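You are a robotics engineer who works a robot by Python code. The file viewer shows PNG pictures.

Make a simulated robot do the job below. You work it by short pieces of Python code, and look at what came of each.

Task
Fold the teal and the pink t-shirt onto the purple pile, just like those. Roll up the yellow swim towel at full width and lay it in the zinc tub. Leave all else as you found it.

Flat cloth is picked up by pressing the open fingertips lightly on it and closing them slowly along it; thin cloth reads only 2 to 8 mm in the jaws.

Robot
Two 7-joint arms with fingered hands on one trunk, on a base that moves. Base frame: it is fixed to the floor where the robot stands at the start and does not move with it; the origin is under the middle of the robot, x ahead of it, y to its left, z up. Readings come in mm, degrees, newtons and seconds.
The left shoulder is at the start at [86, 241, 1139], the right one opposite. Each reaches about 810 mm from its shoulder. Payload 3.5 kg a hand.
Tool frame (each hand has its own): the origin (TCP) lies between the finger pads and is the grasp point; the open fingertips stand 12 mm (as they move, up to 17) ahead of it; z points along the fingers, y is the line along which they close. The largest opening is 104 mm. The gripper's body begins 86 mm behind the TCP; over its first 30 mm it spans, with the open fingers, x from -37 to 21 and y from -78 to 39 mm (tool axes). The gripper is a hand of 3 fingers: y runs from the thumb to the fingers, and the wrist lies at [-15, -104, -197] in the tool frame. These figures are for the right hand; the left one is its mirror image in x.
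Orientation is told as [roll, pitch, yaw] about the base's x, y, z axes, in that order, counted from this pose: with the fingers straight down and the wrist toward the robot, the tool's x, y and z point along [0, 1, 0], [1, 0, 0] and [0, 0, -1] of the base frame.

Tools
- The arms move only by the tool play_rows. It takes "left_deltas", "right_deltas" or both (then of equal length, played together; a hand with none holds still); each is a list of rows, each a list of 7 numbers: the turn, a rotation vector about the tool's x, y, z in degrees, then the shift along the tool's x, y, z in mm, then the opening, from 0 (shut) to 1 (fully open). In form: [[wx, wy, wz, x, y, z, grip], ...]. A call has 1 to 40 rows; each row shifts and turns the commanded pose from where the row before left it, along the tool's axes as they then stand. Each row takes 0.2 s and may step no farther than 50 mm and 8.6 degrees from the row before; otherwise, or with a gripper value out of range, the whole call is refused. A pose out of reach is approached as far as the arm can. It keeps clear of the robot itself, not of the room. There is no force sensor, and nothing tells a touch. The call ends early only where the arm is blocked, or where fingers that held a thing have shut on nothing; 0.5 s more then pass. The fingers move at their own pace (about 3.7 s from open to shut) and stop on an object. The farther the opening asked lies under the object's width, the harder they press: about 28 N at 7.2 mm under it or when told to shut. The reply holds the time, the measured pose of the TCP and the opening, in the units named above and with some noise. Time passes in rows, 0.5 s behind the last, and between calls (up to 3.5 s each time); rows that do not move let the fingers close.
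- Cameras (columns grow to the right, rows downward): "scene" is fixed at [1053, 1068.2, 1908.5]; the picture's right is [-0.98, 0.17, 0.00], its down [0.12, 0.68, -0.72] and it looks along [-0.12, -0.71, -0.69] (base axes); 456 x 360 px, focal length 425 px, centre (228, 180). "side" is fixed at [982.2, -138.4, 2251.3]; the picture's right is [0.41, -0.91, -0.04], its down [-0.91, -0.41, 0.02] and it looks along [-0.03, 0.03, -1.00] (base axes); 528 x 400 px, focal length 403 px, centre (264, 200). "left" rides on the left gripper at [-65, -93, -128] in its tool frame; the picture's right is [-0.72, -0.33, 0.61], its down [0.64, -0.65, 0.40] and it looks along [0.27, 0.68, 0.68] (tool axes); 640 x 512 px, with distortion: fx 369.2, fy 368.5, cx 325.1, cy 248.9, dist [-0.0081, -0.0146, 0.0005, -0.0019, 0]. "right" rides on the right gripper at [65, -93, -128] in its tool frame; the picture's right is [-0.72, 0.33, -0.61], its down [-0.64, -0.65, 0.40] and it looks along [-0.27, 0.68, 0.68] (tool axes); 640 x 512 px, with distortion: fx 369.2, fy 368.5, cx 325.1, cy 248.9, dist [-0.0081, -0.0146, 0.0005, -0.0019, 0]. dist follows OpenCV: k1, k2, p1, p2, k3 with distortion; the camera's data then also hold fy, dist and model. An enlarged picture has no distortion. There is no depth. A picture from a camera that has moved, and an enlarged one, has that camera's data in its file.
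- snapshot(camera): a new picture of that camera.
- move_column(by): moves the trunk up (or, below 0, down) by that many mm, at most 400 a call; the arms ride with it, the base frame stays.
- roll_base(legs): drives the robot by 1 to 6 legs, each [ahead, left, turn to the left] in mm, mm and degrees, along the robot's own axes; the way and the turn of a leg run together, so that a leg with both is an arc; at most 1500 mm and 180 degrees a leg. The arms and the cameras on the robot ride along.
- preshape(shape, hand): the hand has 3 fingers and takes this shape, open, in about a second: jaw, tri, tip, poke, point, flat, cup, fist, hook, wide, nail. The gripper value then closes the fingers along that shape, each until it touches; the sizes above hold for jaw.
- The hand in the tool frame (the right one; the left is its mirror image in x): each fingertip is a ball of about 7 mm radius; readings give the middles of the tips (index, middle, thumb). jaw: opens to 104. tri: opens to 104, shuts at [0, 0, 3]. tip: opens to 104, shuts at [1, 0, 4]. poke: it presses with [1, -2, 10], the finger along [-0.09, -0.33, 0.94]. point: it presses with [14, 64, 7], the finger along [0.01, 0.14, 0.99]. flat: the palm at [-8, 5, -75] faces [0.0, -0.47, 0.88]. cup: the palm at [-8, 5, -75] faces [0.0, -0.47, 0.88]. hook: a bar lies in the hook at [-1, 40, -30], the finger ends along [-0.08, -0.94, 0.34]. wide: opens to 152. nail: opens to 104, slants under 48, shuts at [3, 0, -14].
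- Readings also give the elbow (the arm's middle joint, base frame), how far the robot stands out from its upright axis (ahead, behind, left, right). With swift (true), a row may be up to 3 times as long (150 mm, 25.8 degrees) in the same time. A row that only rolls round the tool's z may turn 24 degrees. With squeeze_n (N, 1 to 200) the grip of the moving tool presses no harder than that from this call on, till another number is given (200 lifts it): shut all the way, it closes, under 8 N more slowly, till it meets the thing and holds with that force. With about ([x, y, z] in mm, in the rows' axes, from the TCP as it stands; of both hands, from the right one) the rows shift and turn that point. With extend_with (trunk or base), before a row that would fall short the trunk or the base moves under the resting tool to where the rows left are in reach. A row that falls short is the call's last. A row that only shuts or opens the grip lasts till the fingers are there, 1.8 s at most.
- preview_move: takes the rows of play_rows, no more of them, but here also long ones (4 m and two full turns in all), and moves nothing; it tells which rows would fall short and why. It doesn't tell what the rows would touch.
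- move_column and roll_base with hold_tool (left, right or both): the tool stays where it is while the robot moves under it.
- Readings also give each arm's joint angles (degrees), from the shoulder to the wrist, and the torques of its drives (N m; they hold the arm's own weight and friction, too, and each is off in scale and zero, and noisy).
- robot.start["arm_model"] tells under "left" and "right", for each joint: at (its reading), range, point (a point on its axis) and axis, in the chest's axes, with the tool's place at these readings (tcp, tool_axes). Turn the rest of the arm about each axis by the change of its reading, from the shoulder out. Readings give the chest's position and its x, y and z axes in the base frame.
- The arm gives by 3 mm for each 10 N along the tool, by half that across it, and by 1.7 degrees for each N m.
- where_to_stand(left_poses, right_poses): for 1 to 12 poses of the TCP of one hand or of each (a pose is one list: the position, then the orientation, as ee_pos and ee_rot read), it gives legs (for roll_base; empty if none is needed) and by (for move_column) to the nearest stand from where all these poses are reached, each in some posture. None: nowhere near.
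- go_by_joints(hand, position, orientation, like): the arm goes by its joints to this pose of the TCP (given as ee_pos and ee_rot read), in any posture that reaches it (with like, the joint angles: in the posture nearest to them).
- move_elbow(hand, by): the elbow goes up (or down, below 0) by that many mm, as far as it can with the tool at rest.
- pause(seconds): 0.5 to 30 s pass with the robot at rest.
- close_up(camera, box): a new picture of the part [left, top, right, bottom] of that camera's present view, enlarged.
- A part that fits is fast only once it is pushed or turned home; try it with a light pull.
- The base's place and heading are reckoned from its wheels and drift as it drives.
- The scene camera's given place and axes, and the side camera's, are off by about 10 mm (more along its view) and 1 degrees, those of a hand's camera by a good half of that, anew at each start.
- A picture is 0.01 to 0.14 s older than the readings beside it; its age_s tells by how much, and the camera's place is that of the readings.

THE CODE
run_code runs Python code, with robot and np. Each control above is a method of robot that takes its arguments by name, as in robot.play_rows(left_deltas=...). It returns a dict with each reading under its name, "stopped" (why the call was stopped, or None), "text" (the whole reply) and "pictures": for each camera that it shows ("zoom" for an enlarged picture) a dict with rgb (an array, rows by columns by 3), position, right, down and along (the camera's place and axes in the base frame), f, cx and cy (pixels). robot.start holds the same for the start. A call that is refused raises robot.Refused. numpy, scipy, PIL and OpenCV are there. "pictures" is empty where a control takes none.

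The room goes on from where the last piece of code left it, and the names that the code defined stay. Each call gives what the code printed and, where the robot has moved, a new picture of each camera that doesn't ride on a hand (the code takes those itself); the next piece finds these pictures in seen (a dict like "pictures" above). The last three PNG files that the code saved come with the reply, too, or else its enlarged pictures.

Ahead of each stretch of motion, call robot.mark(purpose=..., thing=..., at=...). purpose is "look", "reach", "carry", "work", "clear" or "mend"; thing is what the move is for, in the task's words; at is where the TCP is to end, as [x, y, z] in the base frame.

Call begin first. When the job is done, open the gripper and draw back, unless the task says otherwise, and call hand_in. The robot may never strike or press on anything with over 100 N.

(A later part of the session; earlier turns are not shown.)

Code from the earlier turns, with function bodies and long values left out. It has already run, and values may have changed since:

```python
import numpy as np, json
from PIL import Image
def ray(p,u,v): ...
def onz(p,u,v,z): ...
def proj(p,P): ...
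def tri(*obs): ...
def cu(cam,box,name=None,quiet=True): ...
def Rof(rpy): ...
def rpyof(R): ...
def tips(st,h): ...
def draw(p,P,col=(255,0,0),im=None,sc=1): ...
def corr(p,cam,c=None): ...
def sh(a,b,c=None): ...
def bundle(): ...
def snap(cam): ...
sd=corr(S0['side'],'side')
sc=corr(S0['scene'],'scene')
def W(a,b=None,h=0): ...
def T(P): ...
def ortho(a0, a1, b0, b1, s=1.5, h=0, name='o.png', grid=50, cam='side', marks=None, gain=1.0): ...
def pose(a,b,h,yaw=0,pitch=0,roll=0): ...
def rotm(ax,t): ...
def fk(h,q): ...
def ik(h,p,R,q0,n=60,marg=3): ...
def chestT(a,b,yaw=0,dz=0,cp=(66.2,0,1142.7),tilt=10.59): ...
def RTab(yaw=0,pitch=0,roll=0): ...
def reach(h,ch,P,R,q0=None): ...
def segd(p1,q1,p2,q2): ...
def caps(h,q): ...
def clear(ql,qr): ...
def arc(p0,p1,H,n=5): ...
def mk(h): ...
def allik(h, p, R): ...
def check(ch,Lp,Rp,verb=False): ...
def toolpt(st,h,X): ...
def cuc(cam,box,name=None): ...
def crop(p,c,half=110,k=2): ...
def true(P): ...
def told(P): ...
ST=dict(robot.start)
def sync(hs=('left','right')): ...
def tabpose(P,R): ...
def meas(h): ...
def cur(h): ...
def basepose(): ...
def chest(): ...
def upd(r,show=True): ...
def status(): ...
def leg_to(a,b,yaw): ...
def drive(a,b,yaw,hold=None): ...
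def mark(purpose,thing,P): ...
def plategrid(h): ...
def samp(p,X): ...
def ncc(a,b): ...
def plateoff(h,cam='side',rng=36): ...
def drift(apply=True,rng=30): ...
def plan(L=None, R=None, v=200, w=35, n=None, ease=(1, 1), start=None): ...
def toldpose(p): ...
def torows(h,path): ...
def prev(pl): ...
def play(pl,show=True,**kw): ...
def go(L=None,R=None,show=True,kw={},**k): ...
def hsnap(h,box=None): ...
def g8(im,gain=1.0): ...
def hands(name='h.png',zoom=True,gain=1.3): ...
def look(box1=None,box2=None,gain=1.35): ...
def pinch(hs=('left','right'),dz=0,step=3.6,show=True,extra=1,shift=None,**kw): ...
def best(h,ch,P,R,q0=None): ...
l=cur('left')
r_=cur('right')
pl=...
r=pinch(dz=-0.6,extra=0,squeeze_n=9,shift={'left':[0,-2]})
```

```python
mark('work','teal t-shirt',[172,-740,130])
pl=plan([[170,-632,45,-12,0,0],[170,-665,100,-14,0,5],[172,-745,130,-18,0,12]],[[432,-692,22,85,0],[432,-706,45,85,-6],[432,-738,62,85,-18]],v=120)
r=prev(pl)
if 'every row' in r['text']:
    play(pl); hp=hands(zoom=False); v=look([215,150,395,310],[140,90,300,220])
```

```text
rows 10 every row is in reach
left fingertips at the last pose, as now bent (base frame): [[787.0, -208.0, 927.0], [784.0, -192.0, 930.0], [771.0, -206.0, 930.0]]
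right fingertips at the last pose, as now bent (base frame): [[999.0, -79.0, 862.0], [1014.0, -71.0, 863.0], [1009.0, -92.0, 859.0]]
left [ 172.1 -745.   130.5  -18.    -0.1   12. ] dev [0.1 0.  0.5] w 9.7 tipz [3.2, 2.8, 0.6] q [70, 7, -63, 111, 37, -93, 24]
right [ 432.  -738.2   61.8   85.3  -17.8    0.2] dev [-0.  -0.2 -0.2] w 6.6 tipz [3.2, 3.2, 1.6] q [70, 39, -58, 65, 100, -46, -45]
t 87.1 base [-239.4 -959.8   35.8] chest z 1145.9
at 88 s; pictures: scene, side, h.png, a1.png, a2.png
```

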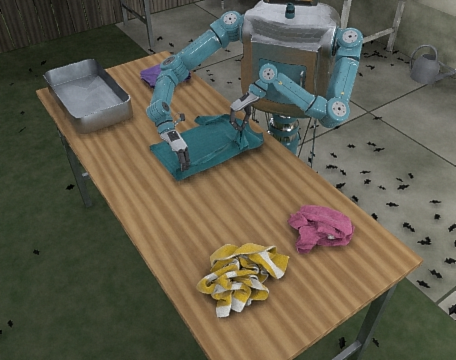

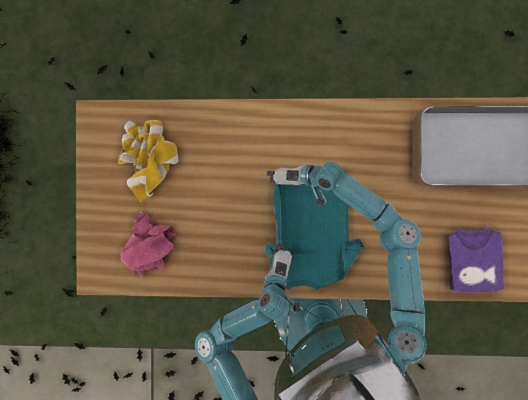

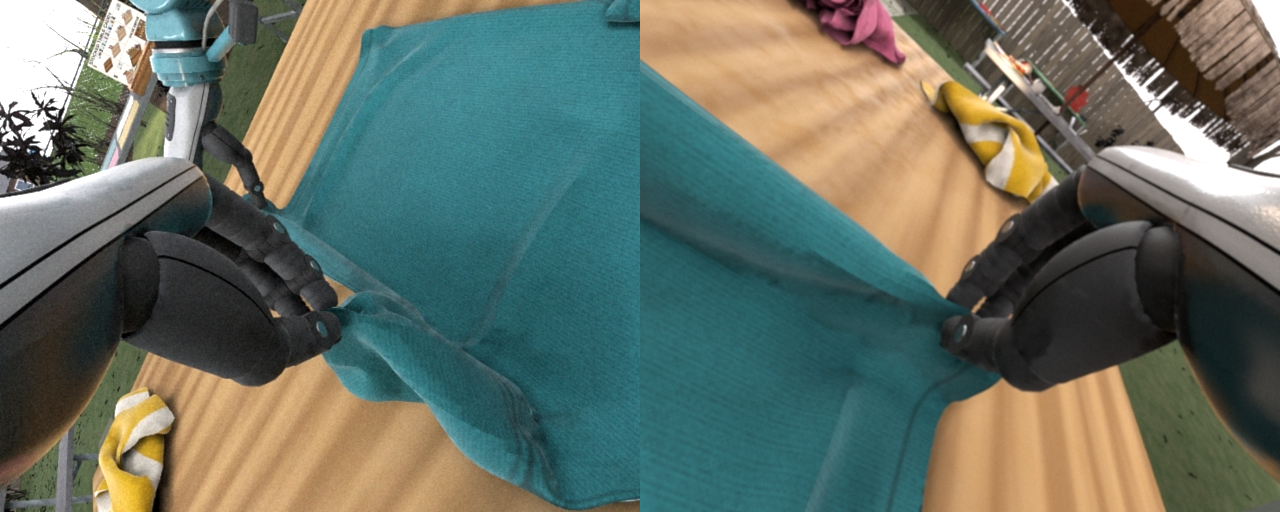

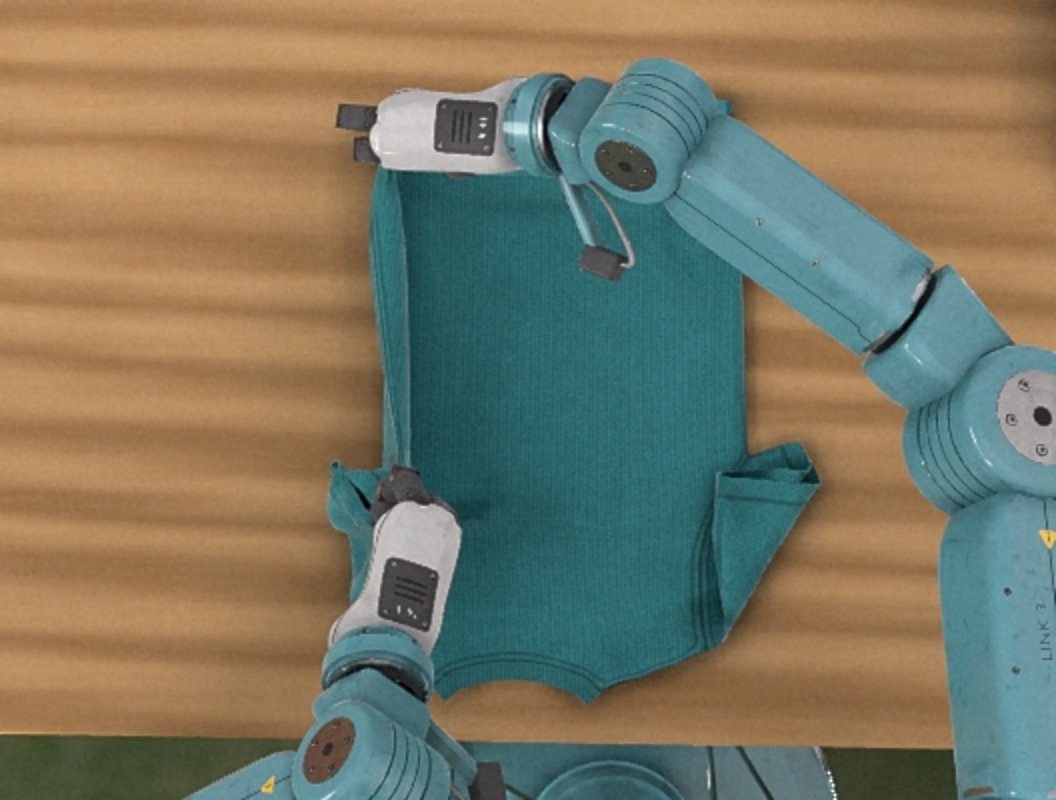

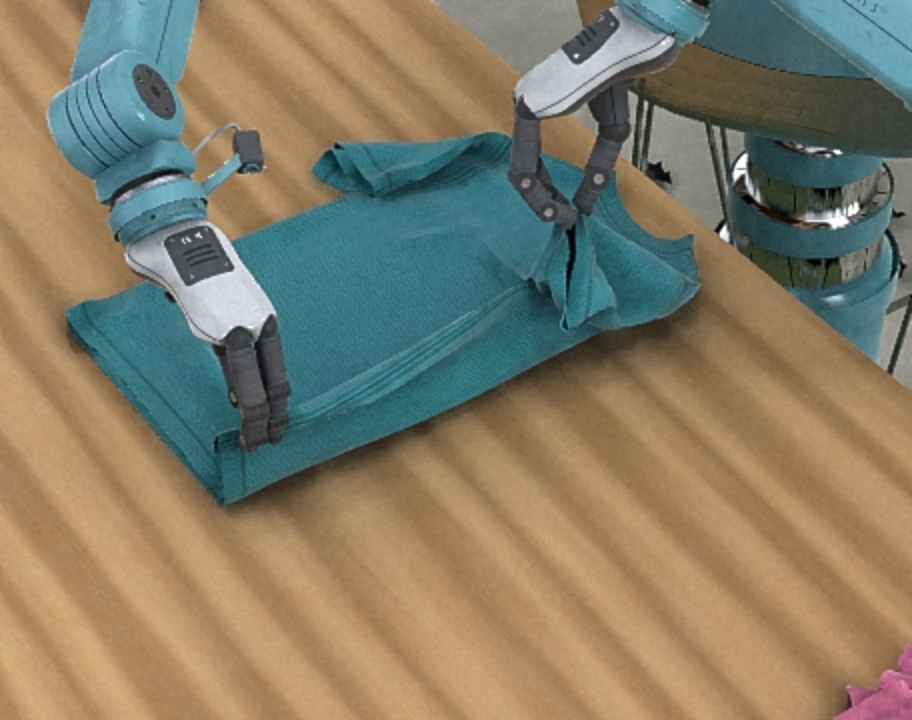

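```python
mark('work','teal t-shirt',[170,-872,30])
pl=plan([[171,-820,105,-20,0,18],[170,-872,32,-22,0,22]],[[432,-770,52,85,-28],[432,-792,25,85,-36]],v=120)
r=prev(pl)
if 'every row' in r['text']:
    play(pl); hp=hands(zoom=False); v=look(None,[140,90,300,220]); _=ortho(0,480,-1090,-680,s=2,h=10,name='a1.png',grid=20,gain=1.4)
```

```text
rows 10 every row is in reach
left fingertips at the last pose, as now bent (base frame): [[840.0, -324.0, 828.0], [839.0, -308.0, 834.0], [825.0, -321.0, 832.0]]
right fingertips at the last pose, as now bent (base frame): [[1023.0, -128.0, 828.0], [1038.0, -122.0, 829.0], [1032.0, -138.0, 820.0]]
left [ 169.4 -871.8   32.3  -22.    -0.2   21.7] dev [-0.6  0.2  0.3] w 9.7 tipz [3.2, 2.8, 0.6] q [68, -10, -90, 100, 19, -88, 39]
right [ 432.1 -792.3   24.7   85.2  -35.8   -0.1] dev [ 0.1 -0.3 -0.3] w 6.6 tipz [4.6, 3.2, 1.0] q [47, 42, -36, 65, 122, -43, -79]
t 90.2 base [-239.4 -959.8   35.8] chest z 1145.8
at 90 s; pictures: scene, side, h.png, a2.png, a1.png
```

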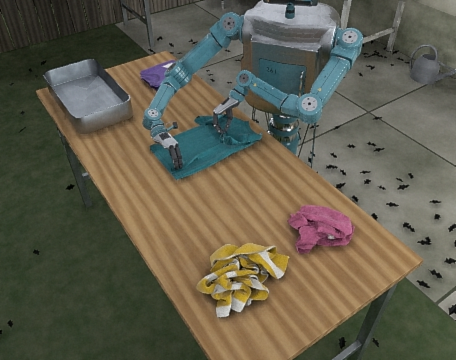

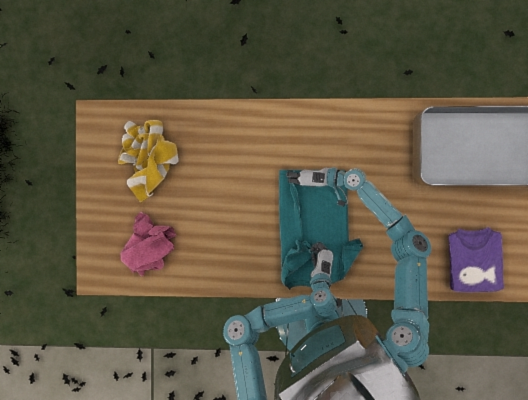

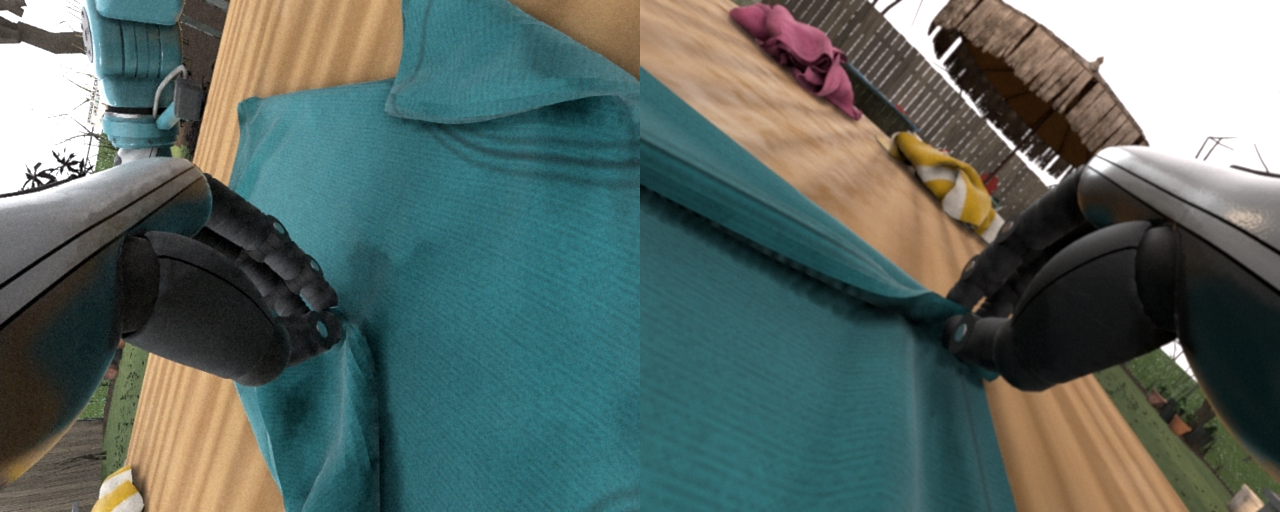

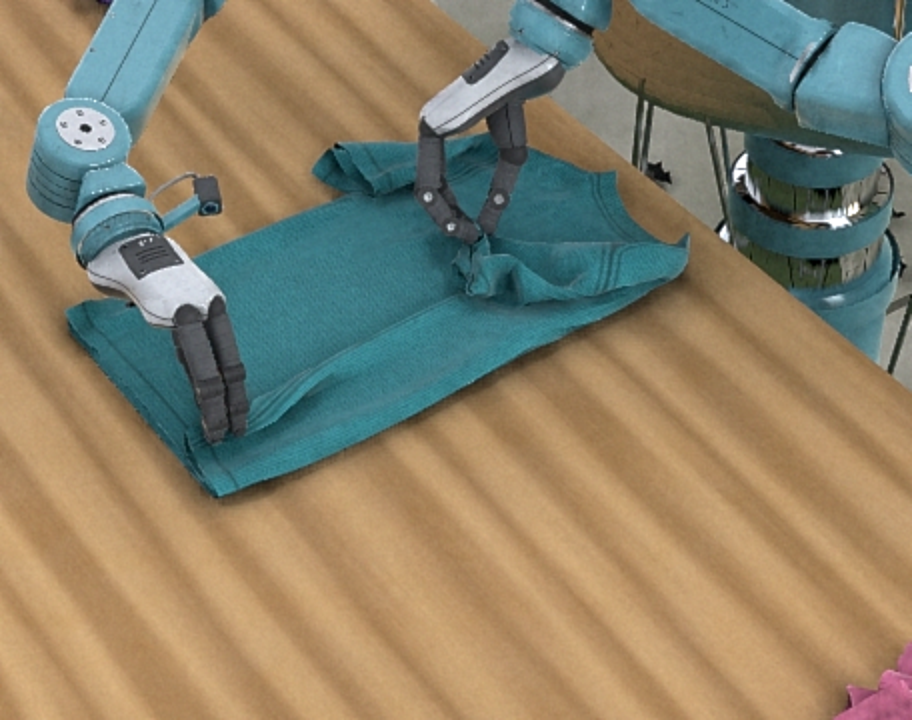

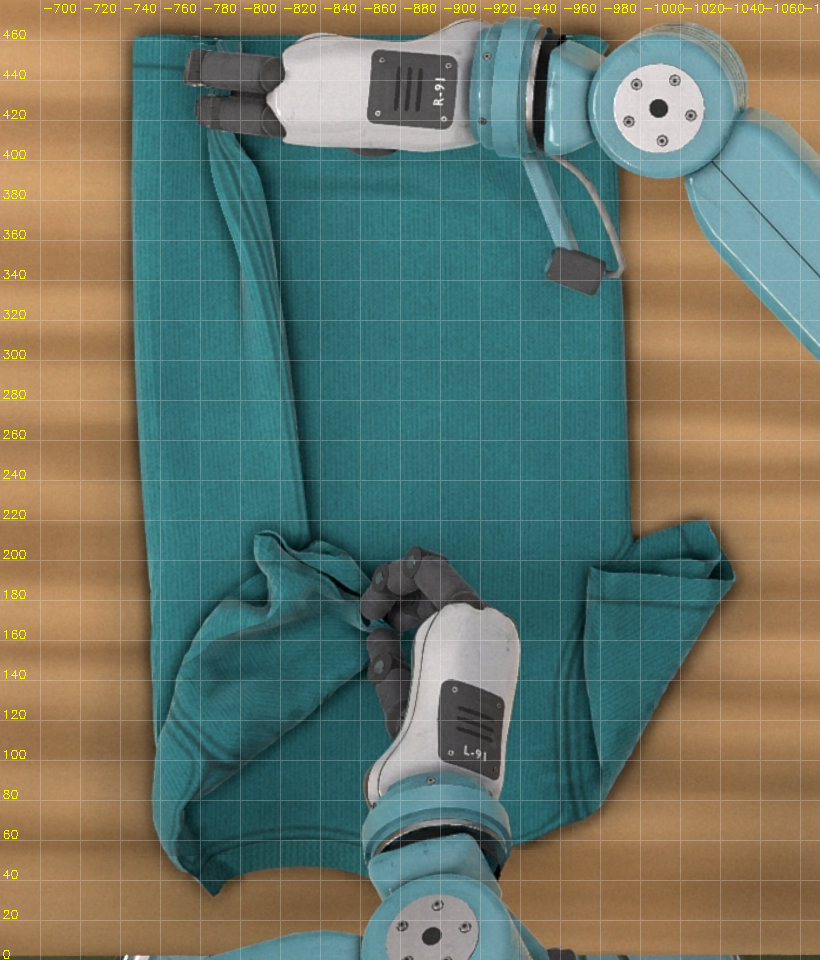

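```python
mark('clear','teal t-shirt',[190,-850,85])
pl=plan([[170,-870,30,None,None,None,.25],[180,-862,85,-30,0,8,.33]],[[432,-806,30,85,-32,0,.2],[425,-850,85,80,-20,0,.28]],v=130)
r=prev(pl)
if 'every row' in r['text']:
    play(pl); hp=hands(zoom=False); v=look(None,[160,100,280,195]); _=ortho(0,480,-1090,-680,s=2,h=10,name='a1.png',grid=20,gain=1.4)
```

```text
rows 10 every row is in reach
left fingertips at the last pose, as now bent (base frame): [[844.0, -313.0, 882.0], [845.0, -296.0, 884.0], [829.0, -307.0, 885.0]]
right fingertips at the last pose, as now bent (base frame): [[1042.0, -182.0, 885.0], [1058.0, -177.0, 886.0], [1051.0, -195.0, 882.0]]
left [ 180.  -862.1   85.6  -30.     0.     7.9] dev [ 0.  -0.1  0.6] w 34.7 tipz [3.3, 4.2, 3.6] q [80, -2, -83, 102, 44, -74, 34]
right [ 425.8 -850.6   85.    80.1  -20.1   -0.1] dev [ 0.8 -0.6  0. ] w 28.6 tipz [3.2, 3.8, 3.8] q [59, 61, -52, 87, 105, -40, -41]
t 93.0 base [-239.4 -959.8   35.8] chest z 1145.4
at 93 s; pictures: scene, side, h.png, a2.png, a1.png
```

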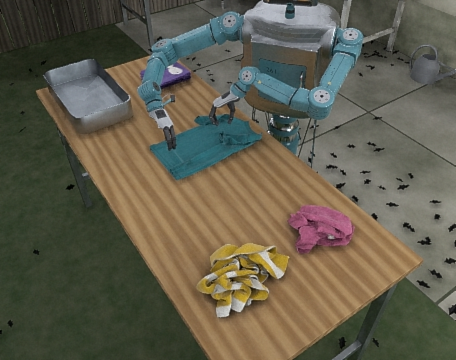

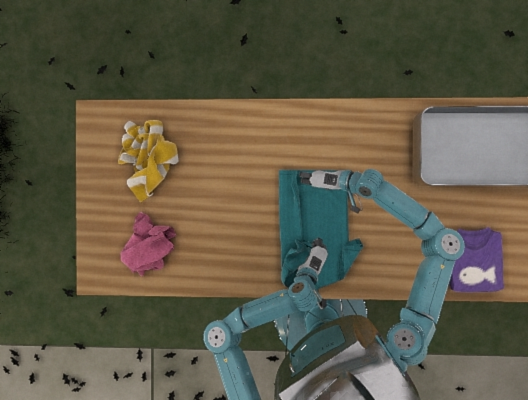

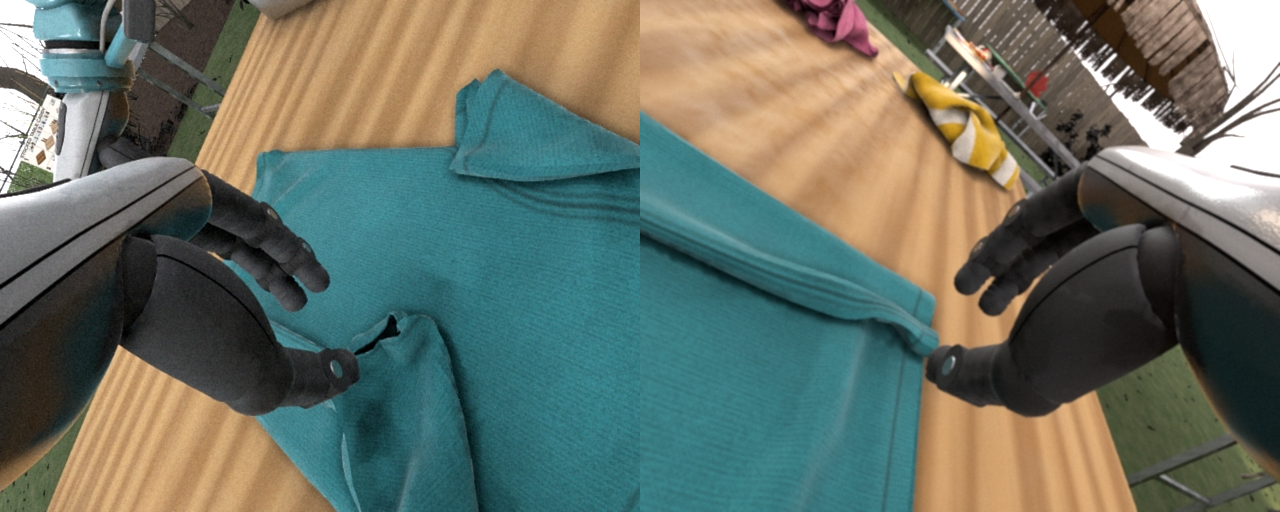

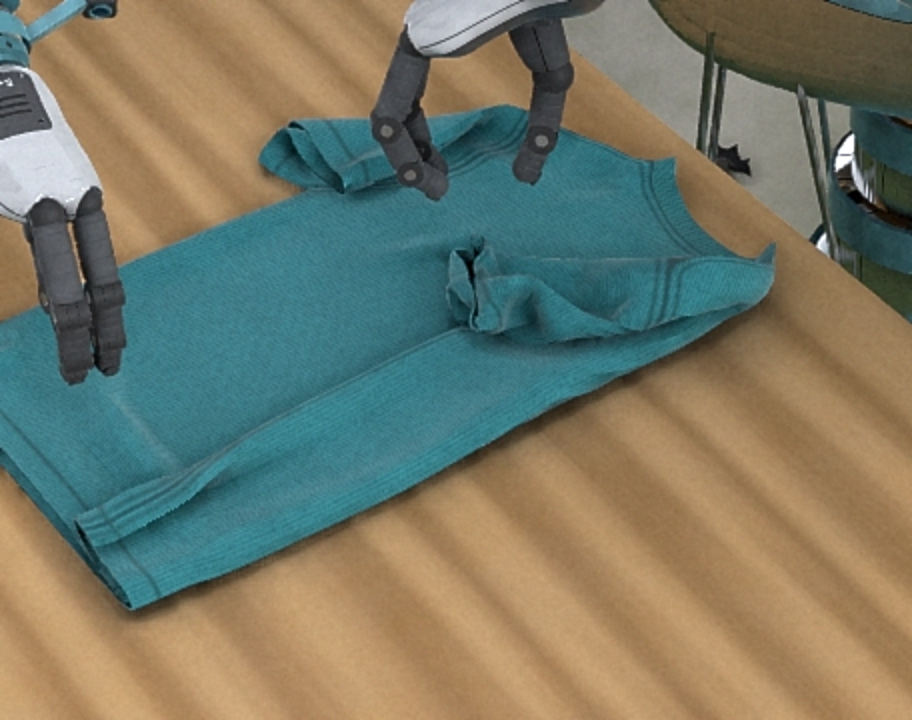

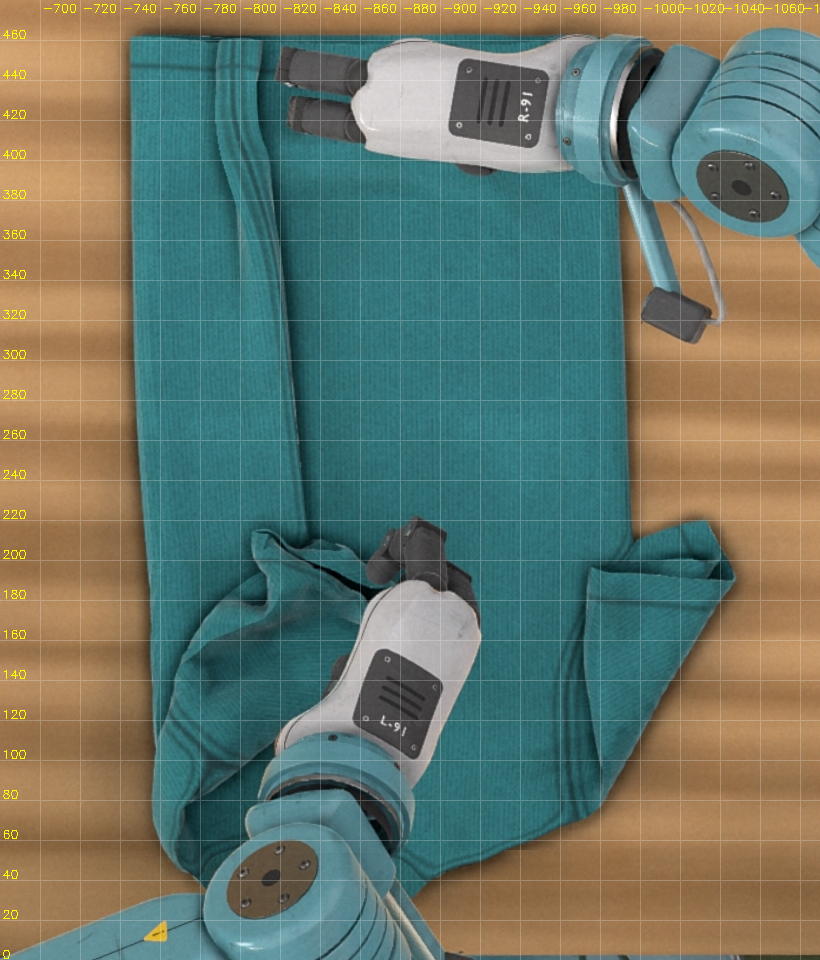

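```python
def zoomat(P,half=60,cam='scene',name=None,gain=1.5,out=700):
    P=W(np.array(P,float)); full={'scene':sc,'side':sd}.get(cam)
    if full is None:
        f=hsnap(cam); c=proj(f,P)[0]; d=(P-f['position'])@f['along']; hw=max(54,half*f['f']/d); p=hsnap(cam,[c[0]-hw*1.25,c[1]-hw,c[0]+hw*1.25,c[1]+hw])
    else:
        c=proj(full,P)[0]; d=(P-full['position'])@full['along']; hw=max(30,half*full['f']/d); p=cuc(cam,[c[0]-hw*1.27,c[1]-hw,c[0]+hw*1.27,c[1]+hw])
    hf=int(min(half*p['f']/d,p['rgb'].shape[0]//2)); q=crop(p,proj(p,P)[0],hf,out/(2*hf))
    if name: Image.fromarray(g8(q['rgb'],gain)).save(name)
    return q
def side_by_side(ps,name,gain=1.5):
    H=min(p['rgb'].shape[0] for p in ps); Image.fromarray(np.hstack([g8(p['rgb'][:H],gain) for p in ps])).save(name)
z1=zoomat([160,-810,20],100,'side'); z2=zoomat([160,-810,20],100,'scene'); side_by_side([z1,z2],'a1.png')
```

```text
at 93 s; pictures: a1.png
```

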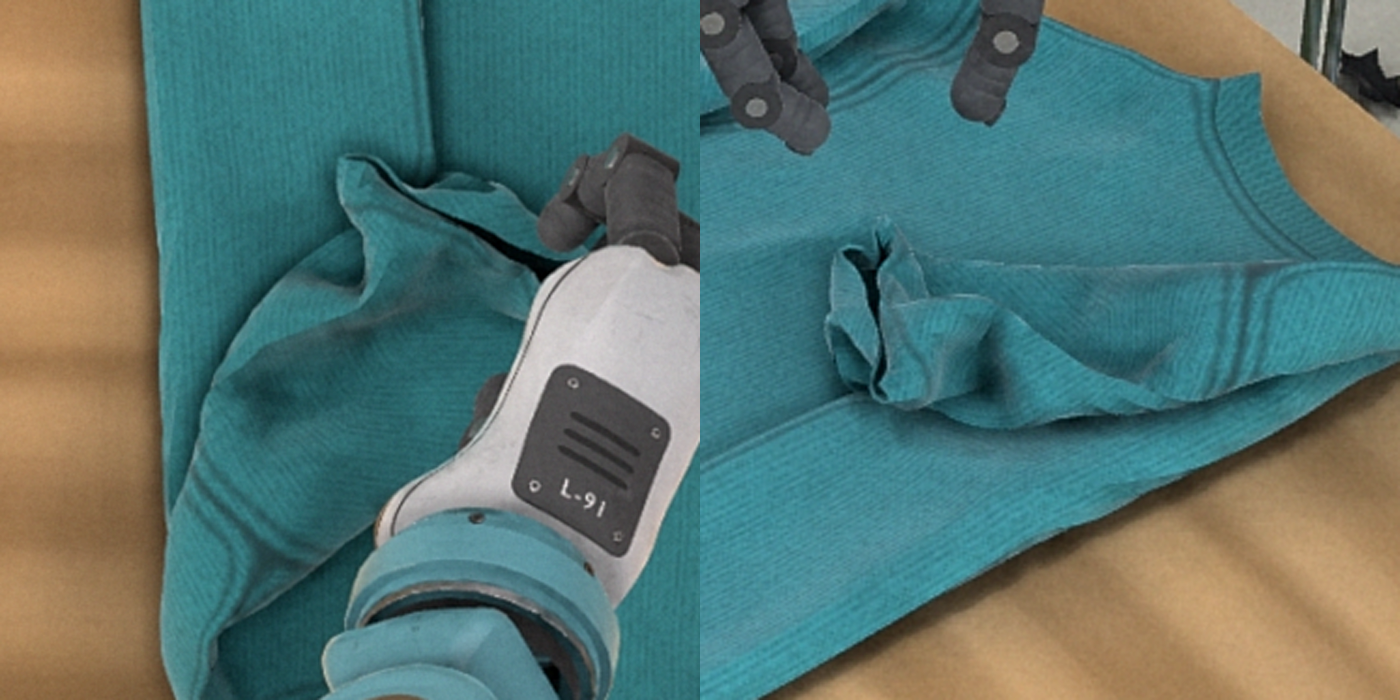

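```python
def t2(a,b,p=None,q=None):
    X,r_=tri((p or z1,*a),(q or z2,b[0]-700,b[1])); return T(X),r_
for nm,a,b in [('corner',(343,155),(875,400)),('edge1',(300,262),(990,425)),('edge2',(210,385),(1100,415)),('seam',(185,470),(1225,392)),('seam in',(285,570),(1275,262))]: print(nm,*t2(a,b))
```

```text
corner [ 219.1 -807.8   31.6] [2.1, 2.1]
edge1 [ 187.2 -796.6   15.4] [2.8, 2.8]
edge2 [ 158.1 -774.1   21.9] [8.9, 8.9]
seam [ 128.6 -764.5   21.8] [3.2, 3.2]
seam in [  99.1 -790.3   37.3] [1.8, 1.8]
at 93 s; pictures: none, as the robot has not moved
```

```python
mark('mend','teal t-shirt',[207,-812,27])
pl=plan([[203,-820,62,-58,0,0,.27],[207,-812,42,-65,0,0,.26],[207,-812,27]],None,v=120)
r=prev(pl)
if 'every row' in r['text']:
    play(pl); hp=hands()
```

```text
rows 8 every row is in reach
left fingertips at the last pose, as now bent (base frame): [[851.0, -269.0, 824.0], [862.0, -256.0, 824.0], [817.0, -234.0, 825.0]]
left [ 206.9 -811.4   27.2  -65.2    0.1   -0.2] dev [-0.1  0.6  0.2] w 28.3 tipz [4.5, 4.1, 2.9] q [76, 0, -78, 73, 84, -62, -36]
right [ 425.8 -850.5   84.9   80.2  -20.2   -0.1] dev [ 0.8 -0.5 -0.1] w 28.6 tipz [3.2, 3.8, 3.8] q [59, 61, -52, 87, 105, -40, -41]
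t 95.0 base [-239.4 -959.8   35.8] chest z 1145.4
at 95 s; pictures: scene, side, h.png
```

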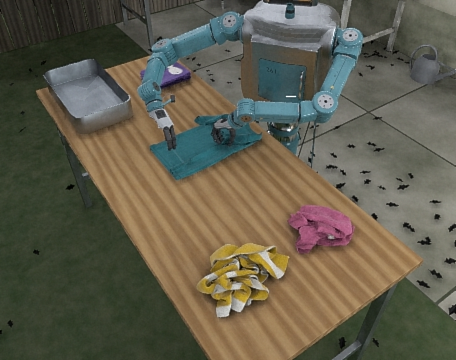

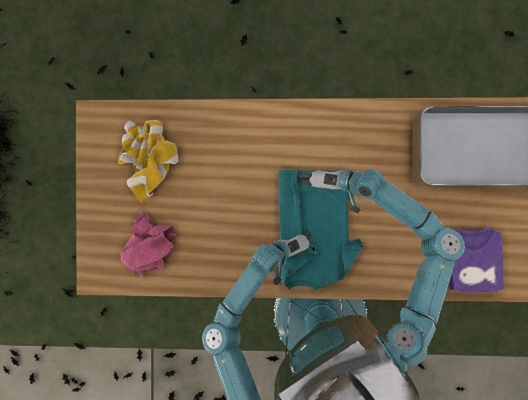

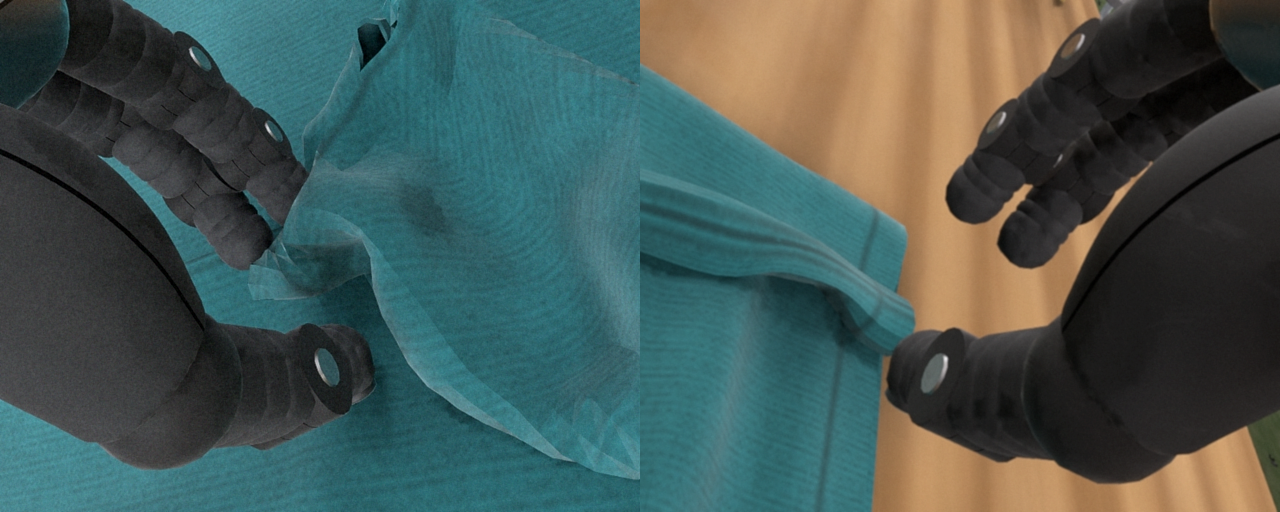

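```python
r=pinch(('left',),extra=0,squeeze_n=9,shift={'left':[-4,-1,-2]}); print(ST['left_fingertips']); hp=hands()
if ST['left_grip_width']>3:
    mark('mend','teal t-shirt',[135,-903,26])
    pl=plan([[185,-825,62,-62,0,0],[150,-872,62,-55,0,0],[133,-903,26,-50,0,0]],None,v=120)
    r=prev(pl)
    if 'every row' in r['text']:
        play(pl); v=look(None,[160,100,280,195]); _=ortho(0,300,-1090,-680,s=2,h=10,name='a1.png',grid=20,gain=1.4)
```

```text
left [ 203.  -812.2   25.   -65.1    0.1   -0.1] dev [0.  0.8 0. ] w 7.7 tipz [1.9, 3.6, 1.1] q [76, 0, -78, 74, 83, -62, -35]
right [ 425.8 -850.4   84.8   80.2  -20.2   -0.1] dev [ 0.8 -0.4 -0.2] w 28.6 tipz [3.2, 3.8, 3.8] q [59, 61, -52, 87, 105, -40, -41]
t 97.8 base [-239.4 -959.8   35.8] chest z 1145.4
[[-6.2, 9.2, 1.9], [10.6, 9.0, 3.6], [-0.9, -5.7, 1.1]]
rows 9 every row is in reach
left fingertips at the last pose, as now bent (base frame): [[815.0, -373.0, 824.0], [823.0, -358.0, 824.0], [804.0, -362.0, 826.0]]
left [ 132.7 -902.9   25.8  -49.8    0.1    0. ] dev [-0.3  0.1 -0.2] w 4.3 tipz [4.0, 3.0, 1.7] q [73, 0, -88, 100, 55, -61, 14]
right [ 425.8 -850.3   84.9   80.2  -20.2   -0.1] dev [ 0.8 -0.3 -0.1] w 28.6 tipz [3.2, 3.8, 3.8] q [59, 61, -52, 87, 105, -40, -41]
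t 100.2 base [-239.4 -959.8   35.8] chest z 1145.9
at 100 s; pictures: scene, side, h.png, a2.png, a1.png
```

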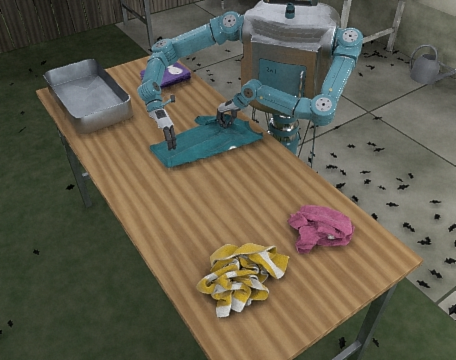

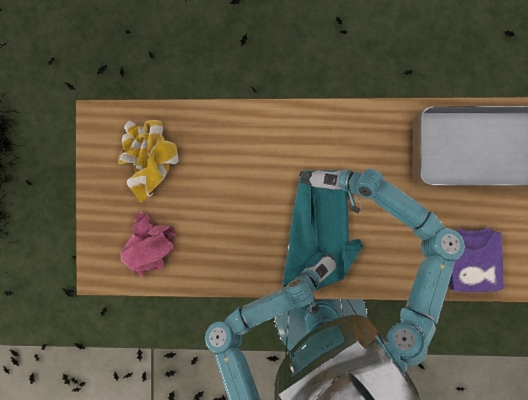

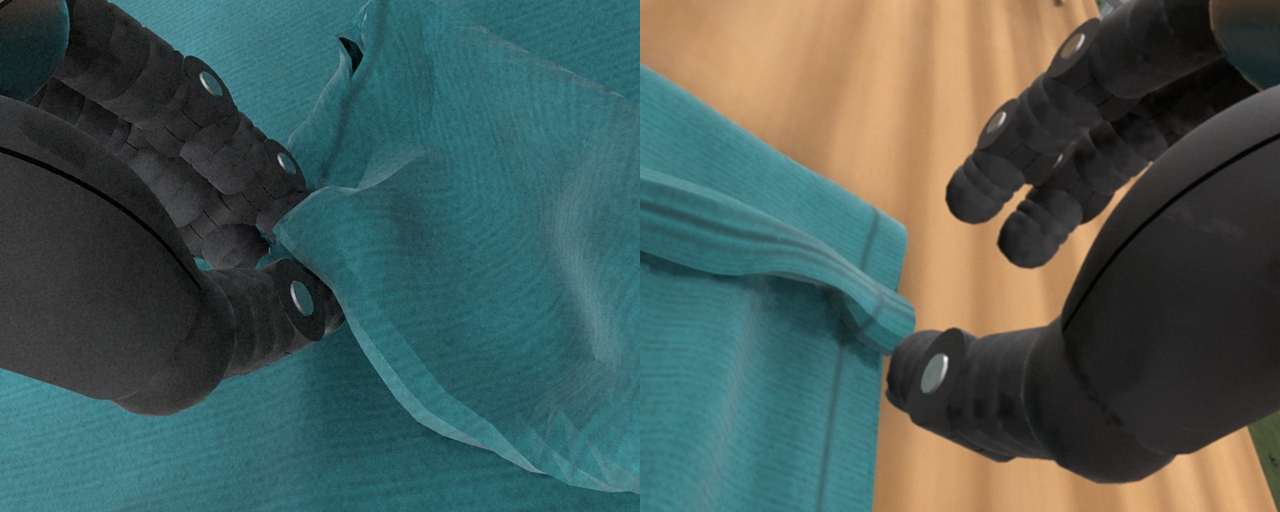

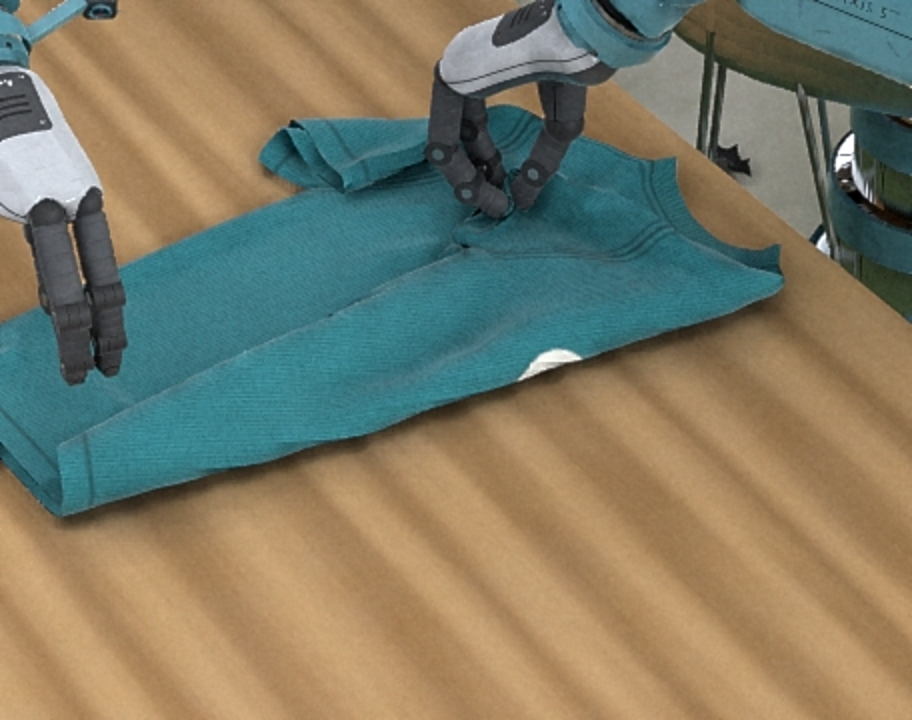

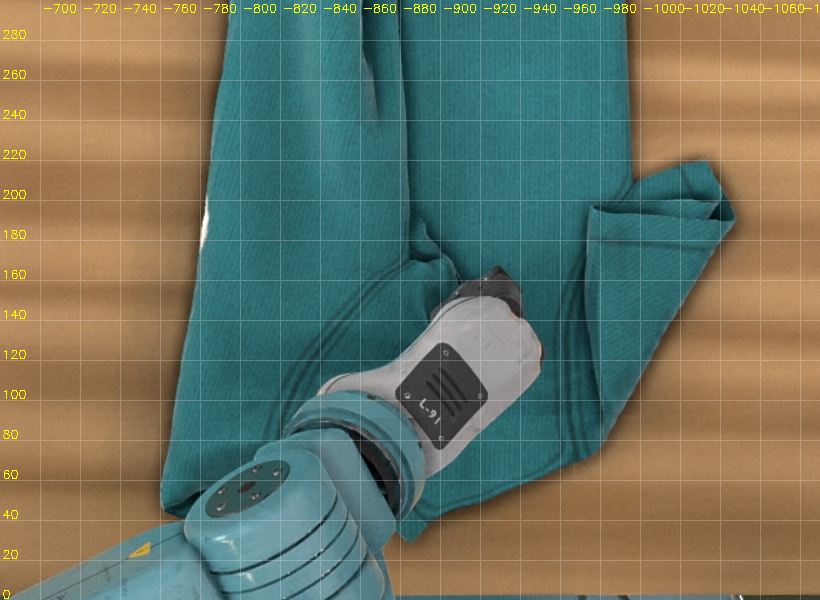

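```python
_=ortho(0,490,-1090,-680,s=2,h=10,name='a1.png',grid=20,gain=1.4); v=look(None,[140,100,270,200]); hp=hands(zoom=False)
```

```text
at 100 s; pictures: a1.png, a2.png, h.png
```

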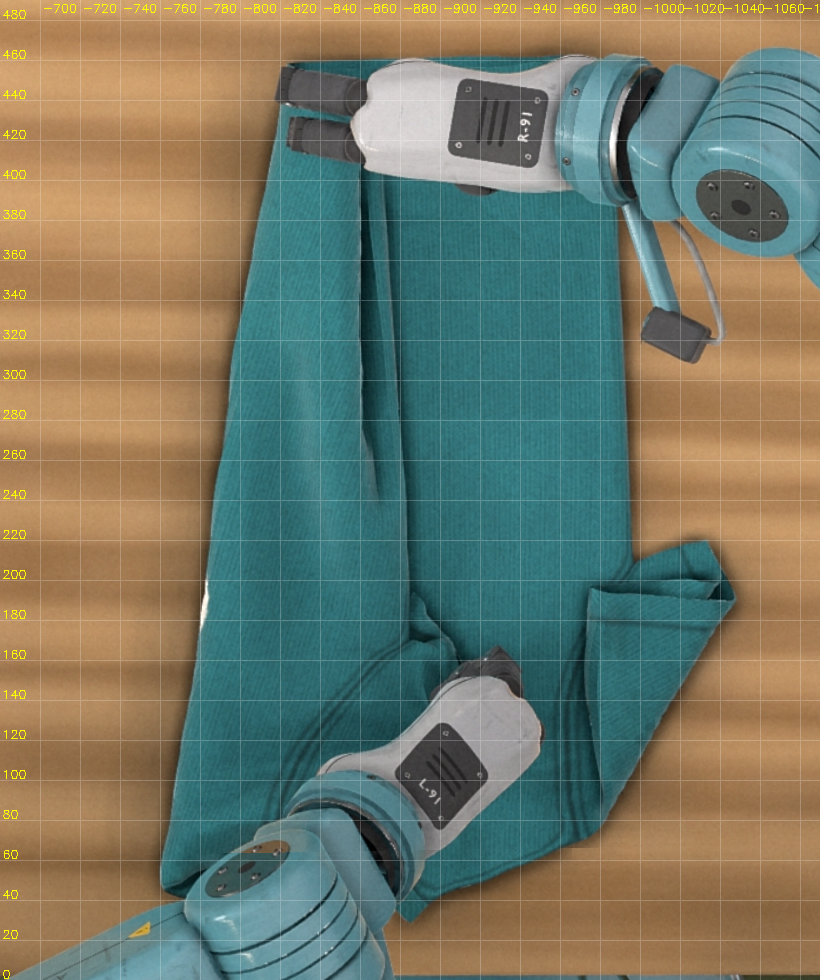

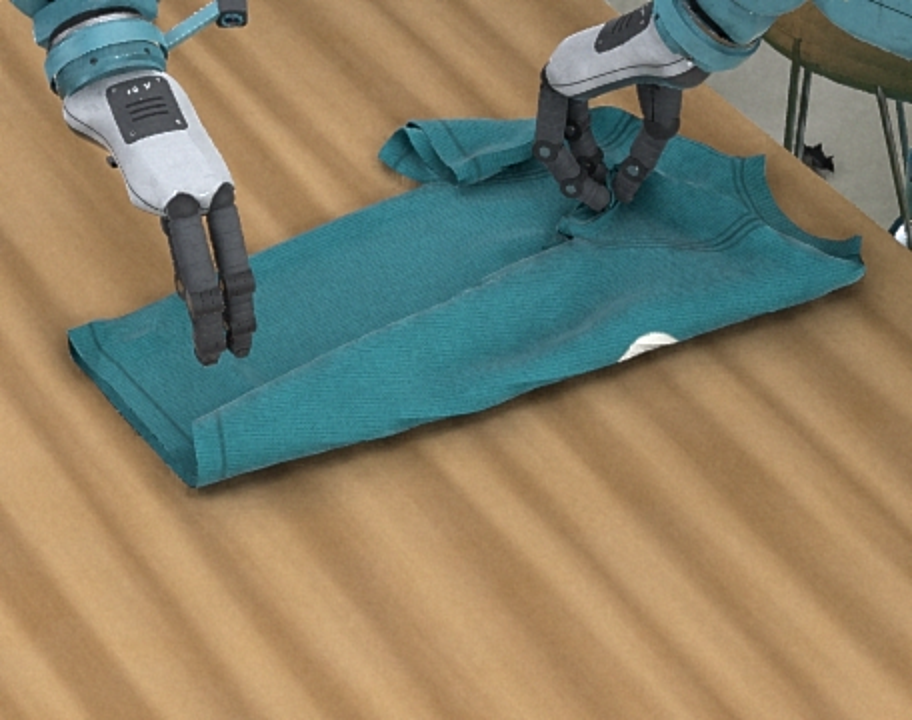

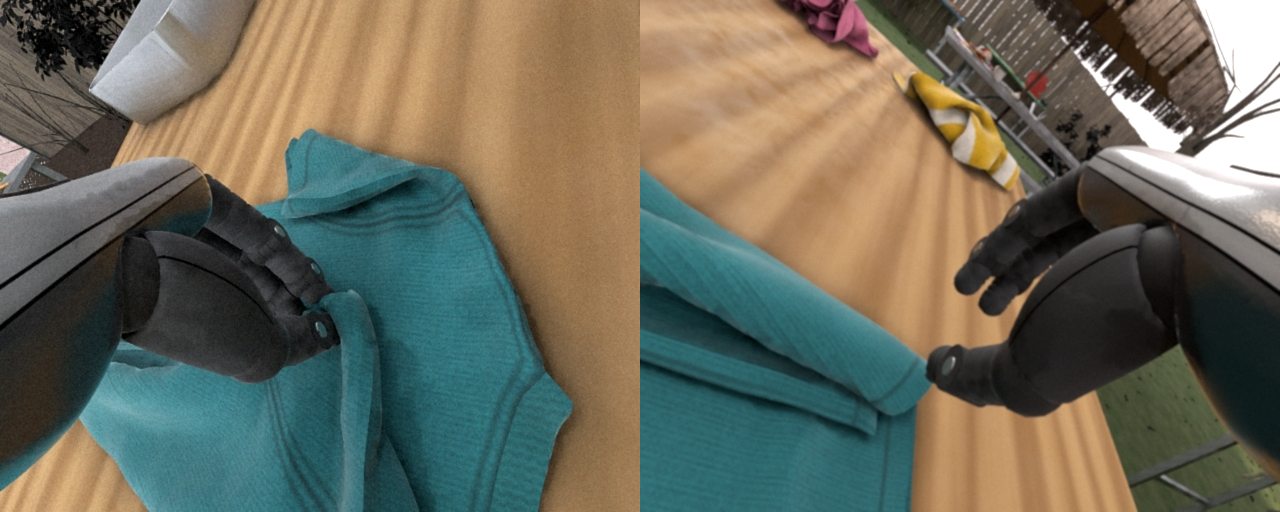

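```python
z1=zoomat([400,-860,10],80,'side'); z2=zoomat([400,-860,10],80,'scene'); side_by_side([z1,z2],'a1.png')
z3=hsnap('right',[0,200,320,456])
im=g8(z3['rgb'],1.3)
for a in (360,400,440):
    im=draw(z3,W(np.array([[a,b,8] for b in range(-900,-830,10)])),im=im,col=(255,0,0)); im=draw(z3,W(np.array([[a,-860,8]])),im=im,col=(255,255,0))
Image.fromarray(im).resize((960,768)).save('a2.png')
```

```text
at 100 s; pictures: a1.png, a2.png
```

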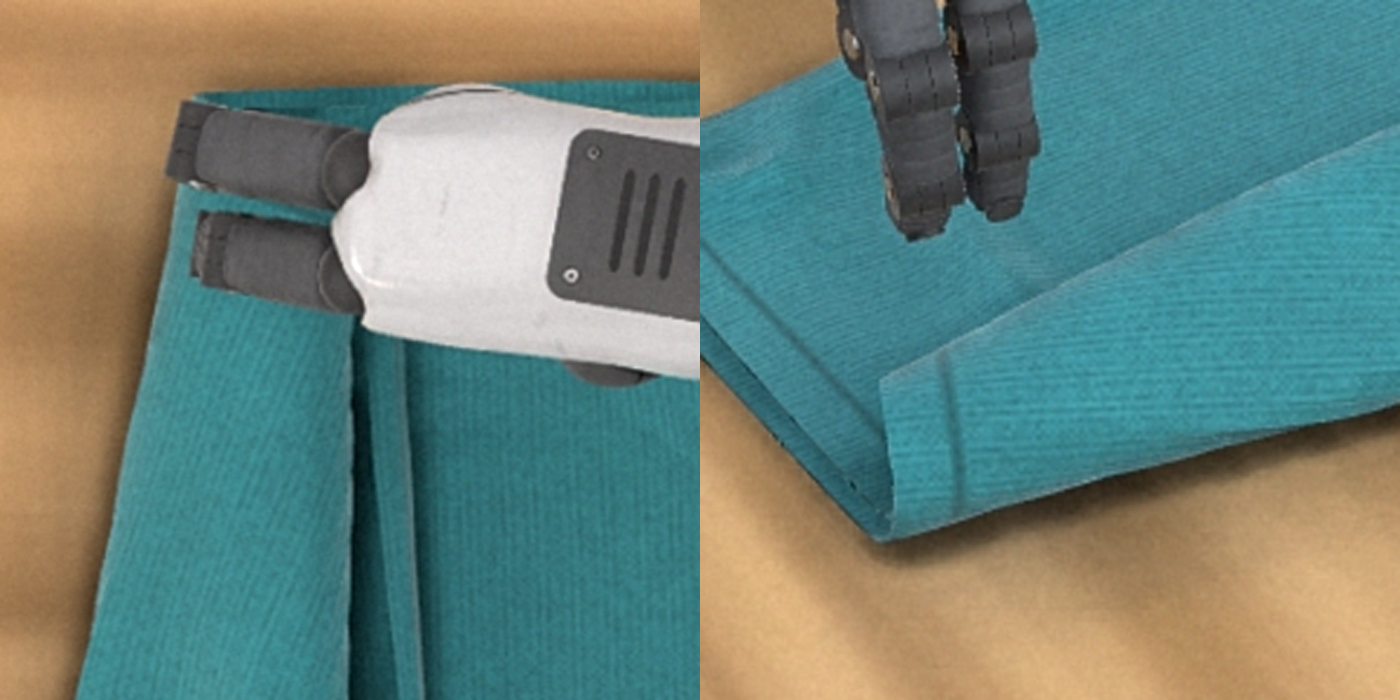

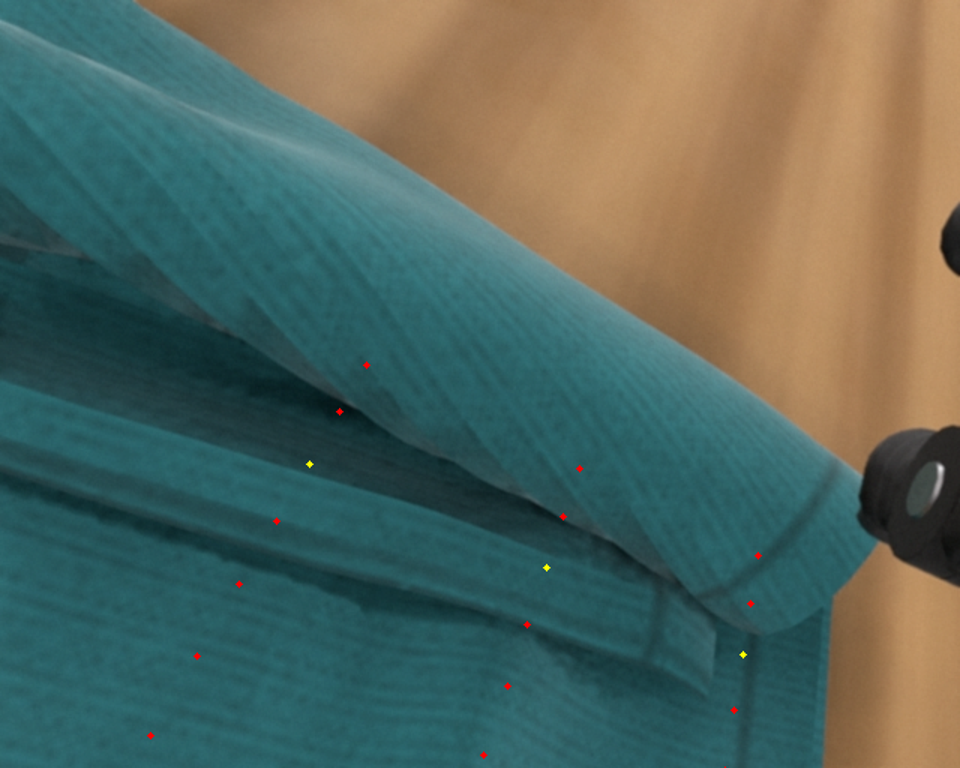

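```python
mark('mend','teal t-shirt',[410,-871,17])
pl=plan(None,[[412,-886,52,86,-3,0,.25],[410,-888,34,87,0,0,.25],[410,-872,29],[410,-871,17]],v=90)
r=prev(pl)
if 'every row' in r['text']:
    play(pl); hp=hands(); v=look(None,[140,100,270,200])
```

```text
rows 8 every row is in reach
right fingertips at the last pose, as now bent (base frame): [[1032.0, -198.0, 814.0], [1048.0, -190.0, 814.0], [1054.0, -235.0, 815.0]]
left [ 132.5 -902.7   25.9  -49.9    0.1   -0. ] dev [-0.5  0.3 -0.1] w 4.3 tipz [4.0, 3.0, 1.7] q [73, 0, -88, 100, 55, -61, 14]
right [ 410.6 -871.6   17.3   87.2    0.     0.1] dev [ 0.6 -0.6  0.3] w 27.2 tipz [3.8, 3.1, 3.1] q [65, 54, -60, 79, 93, -56, -38]
t 102.1 base [-239.4 -959.8   35.8] chest z 1145.9
at 102 s; pictures: scene, side, h.png, a2.png
```

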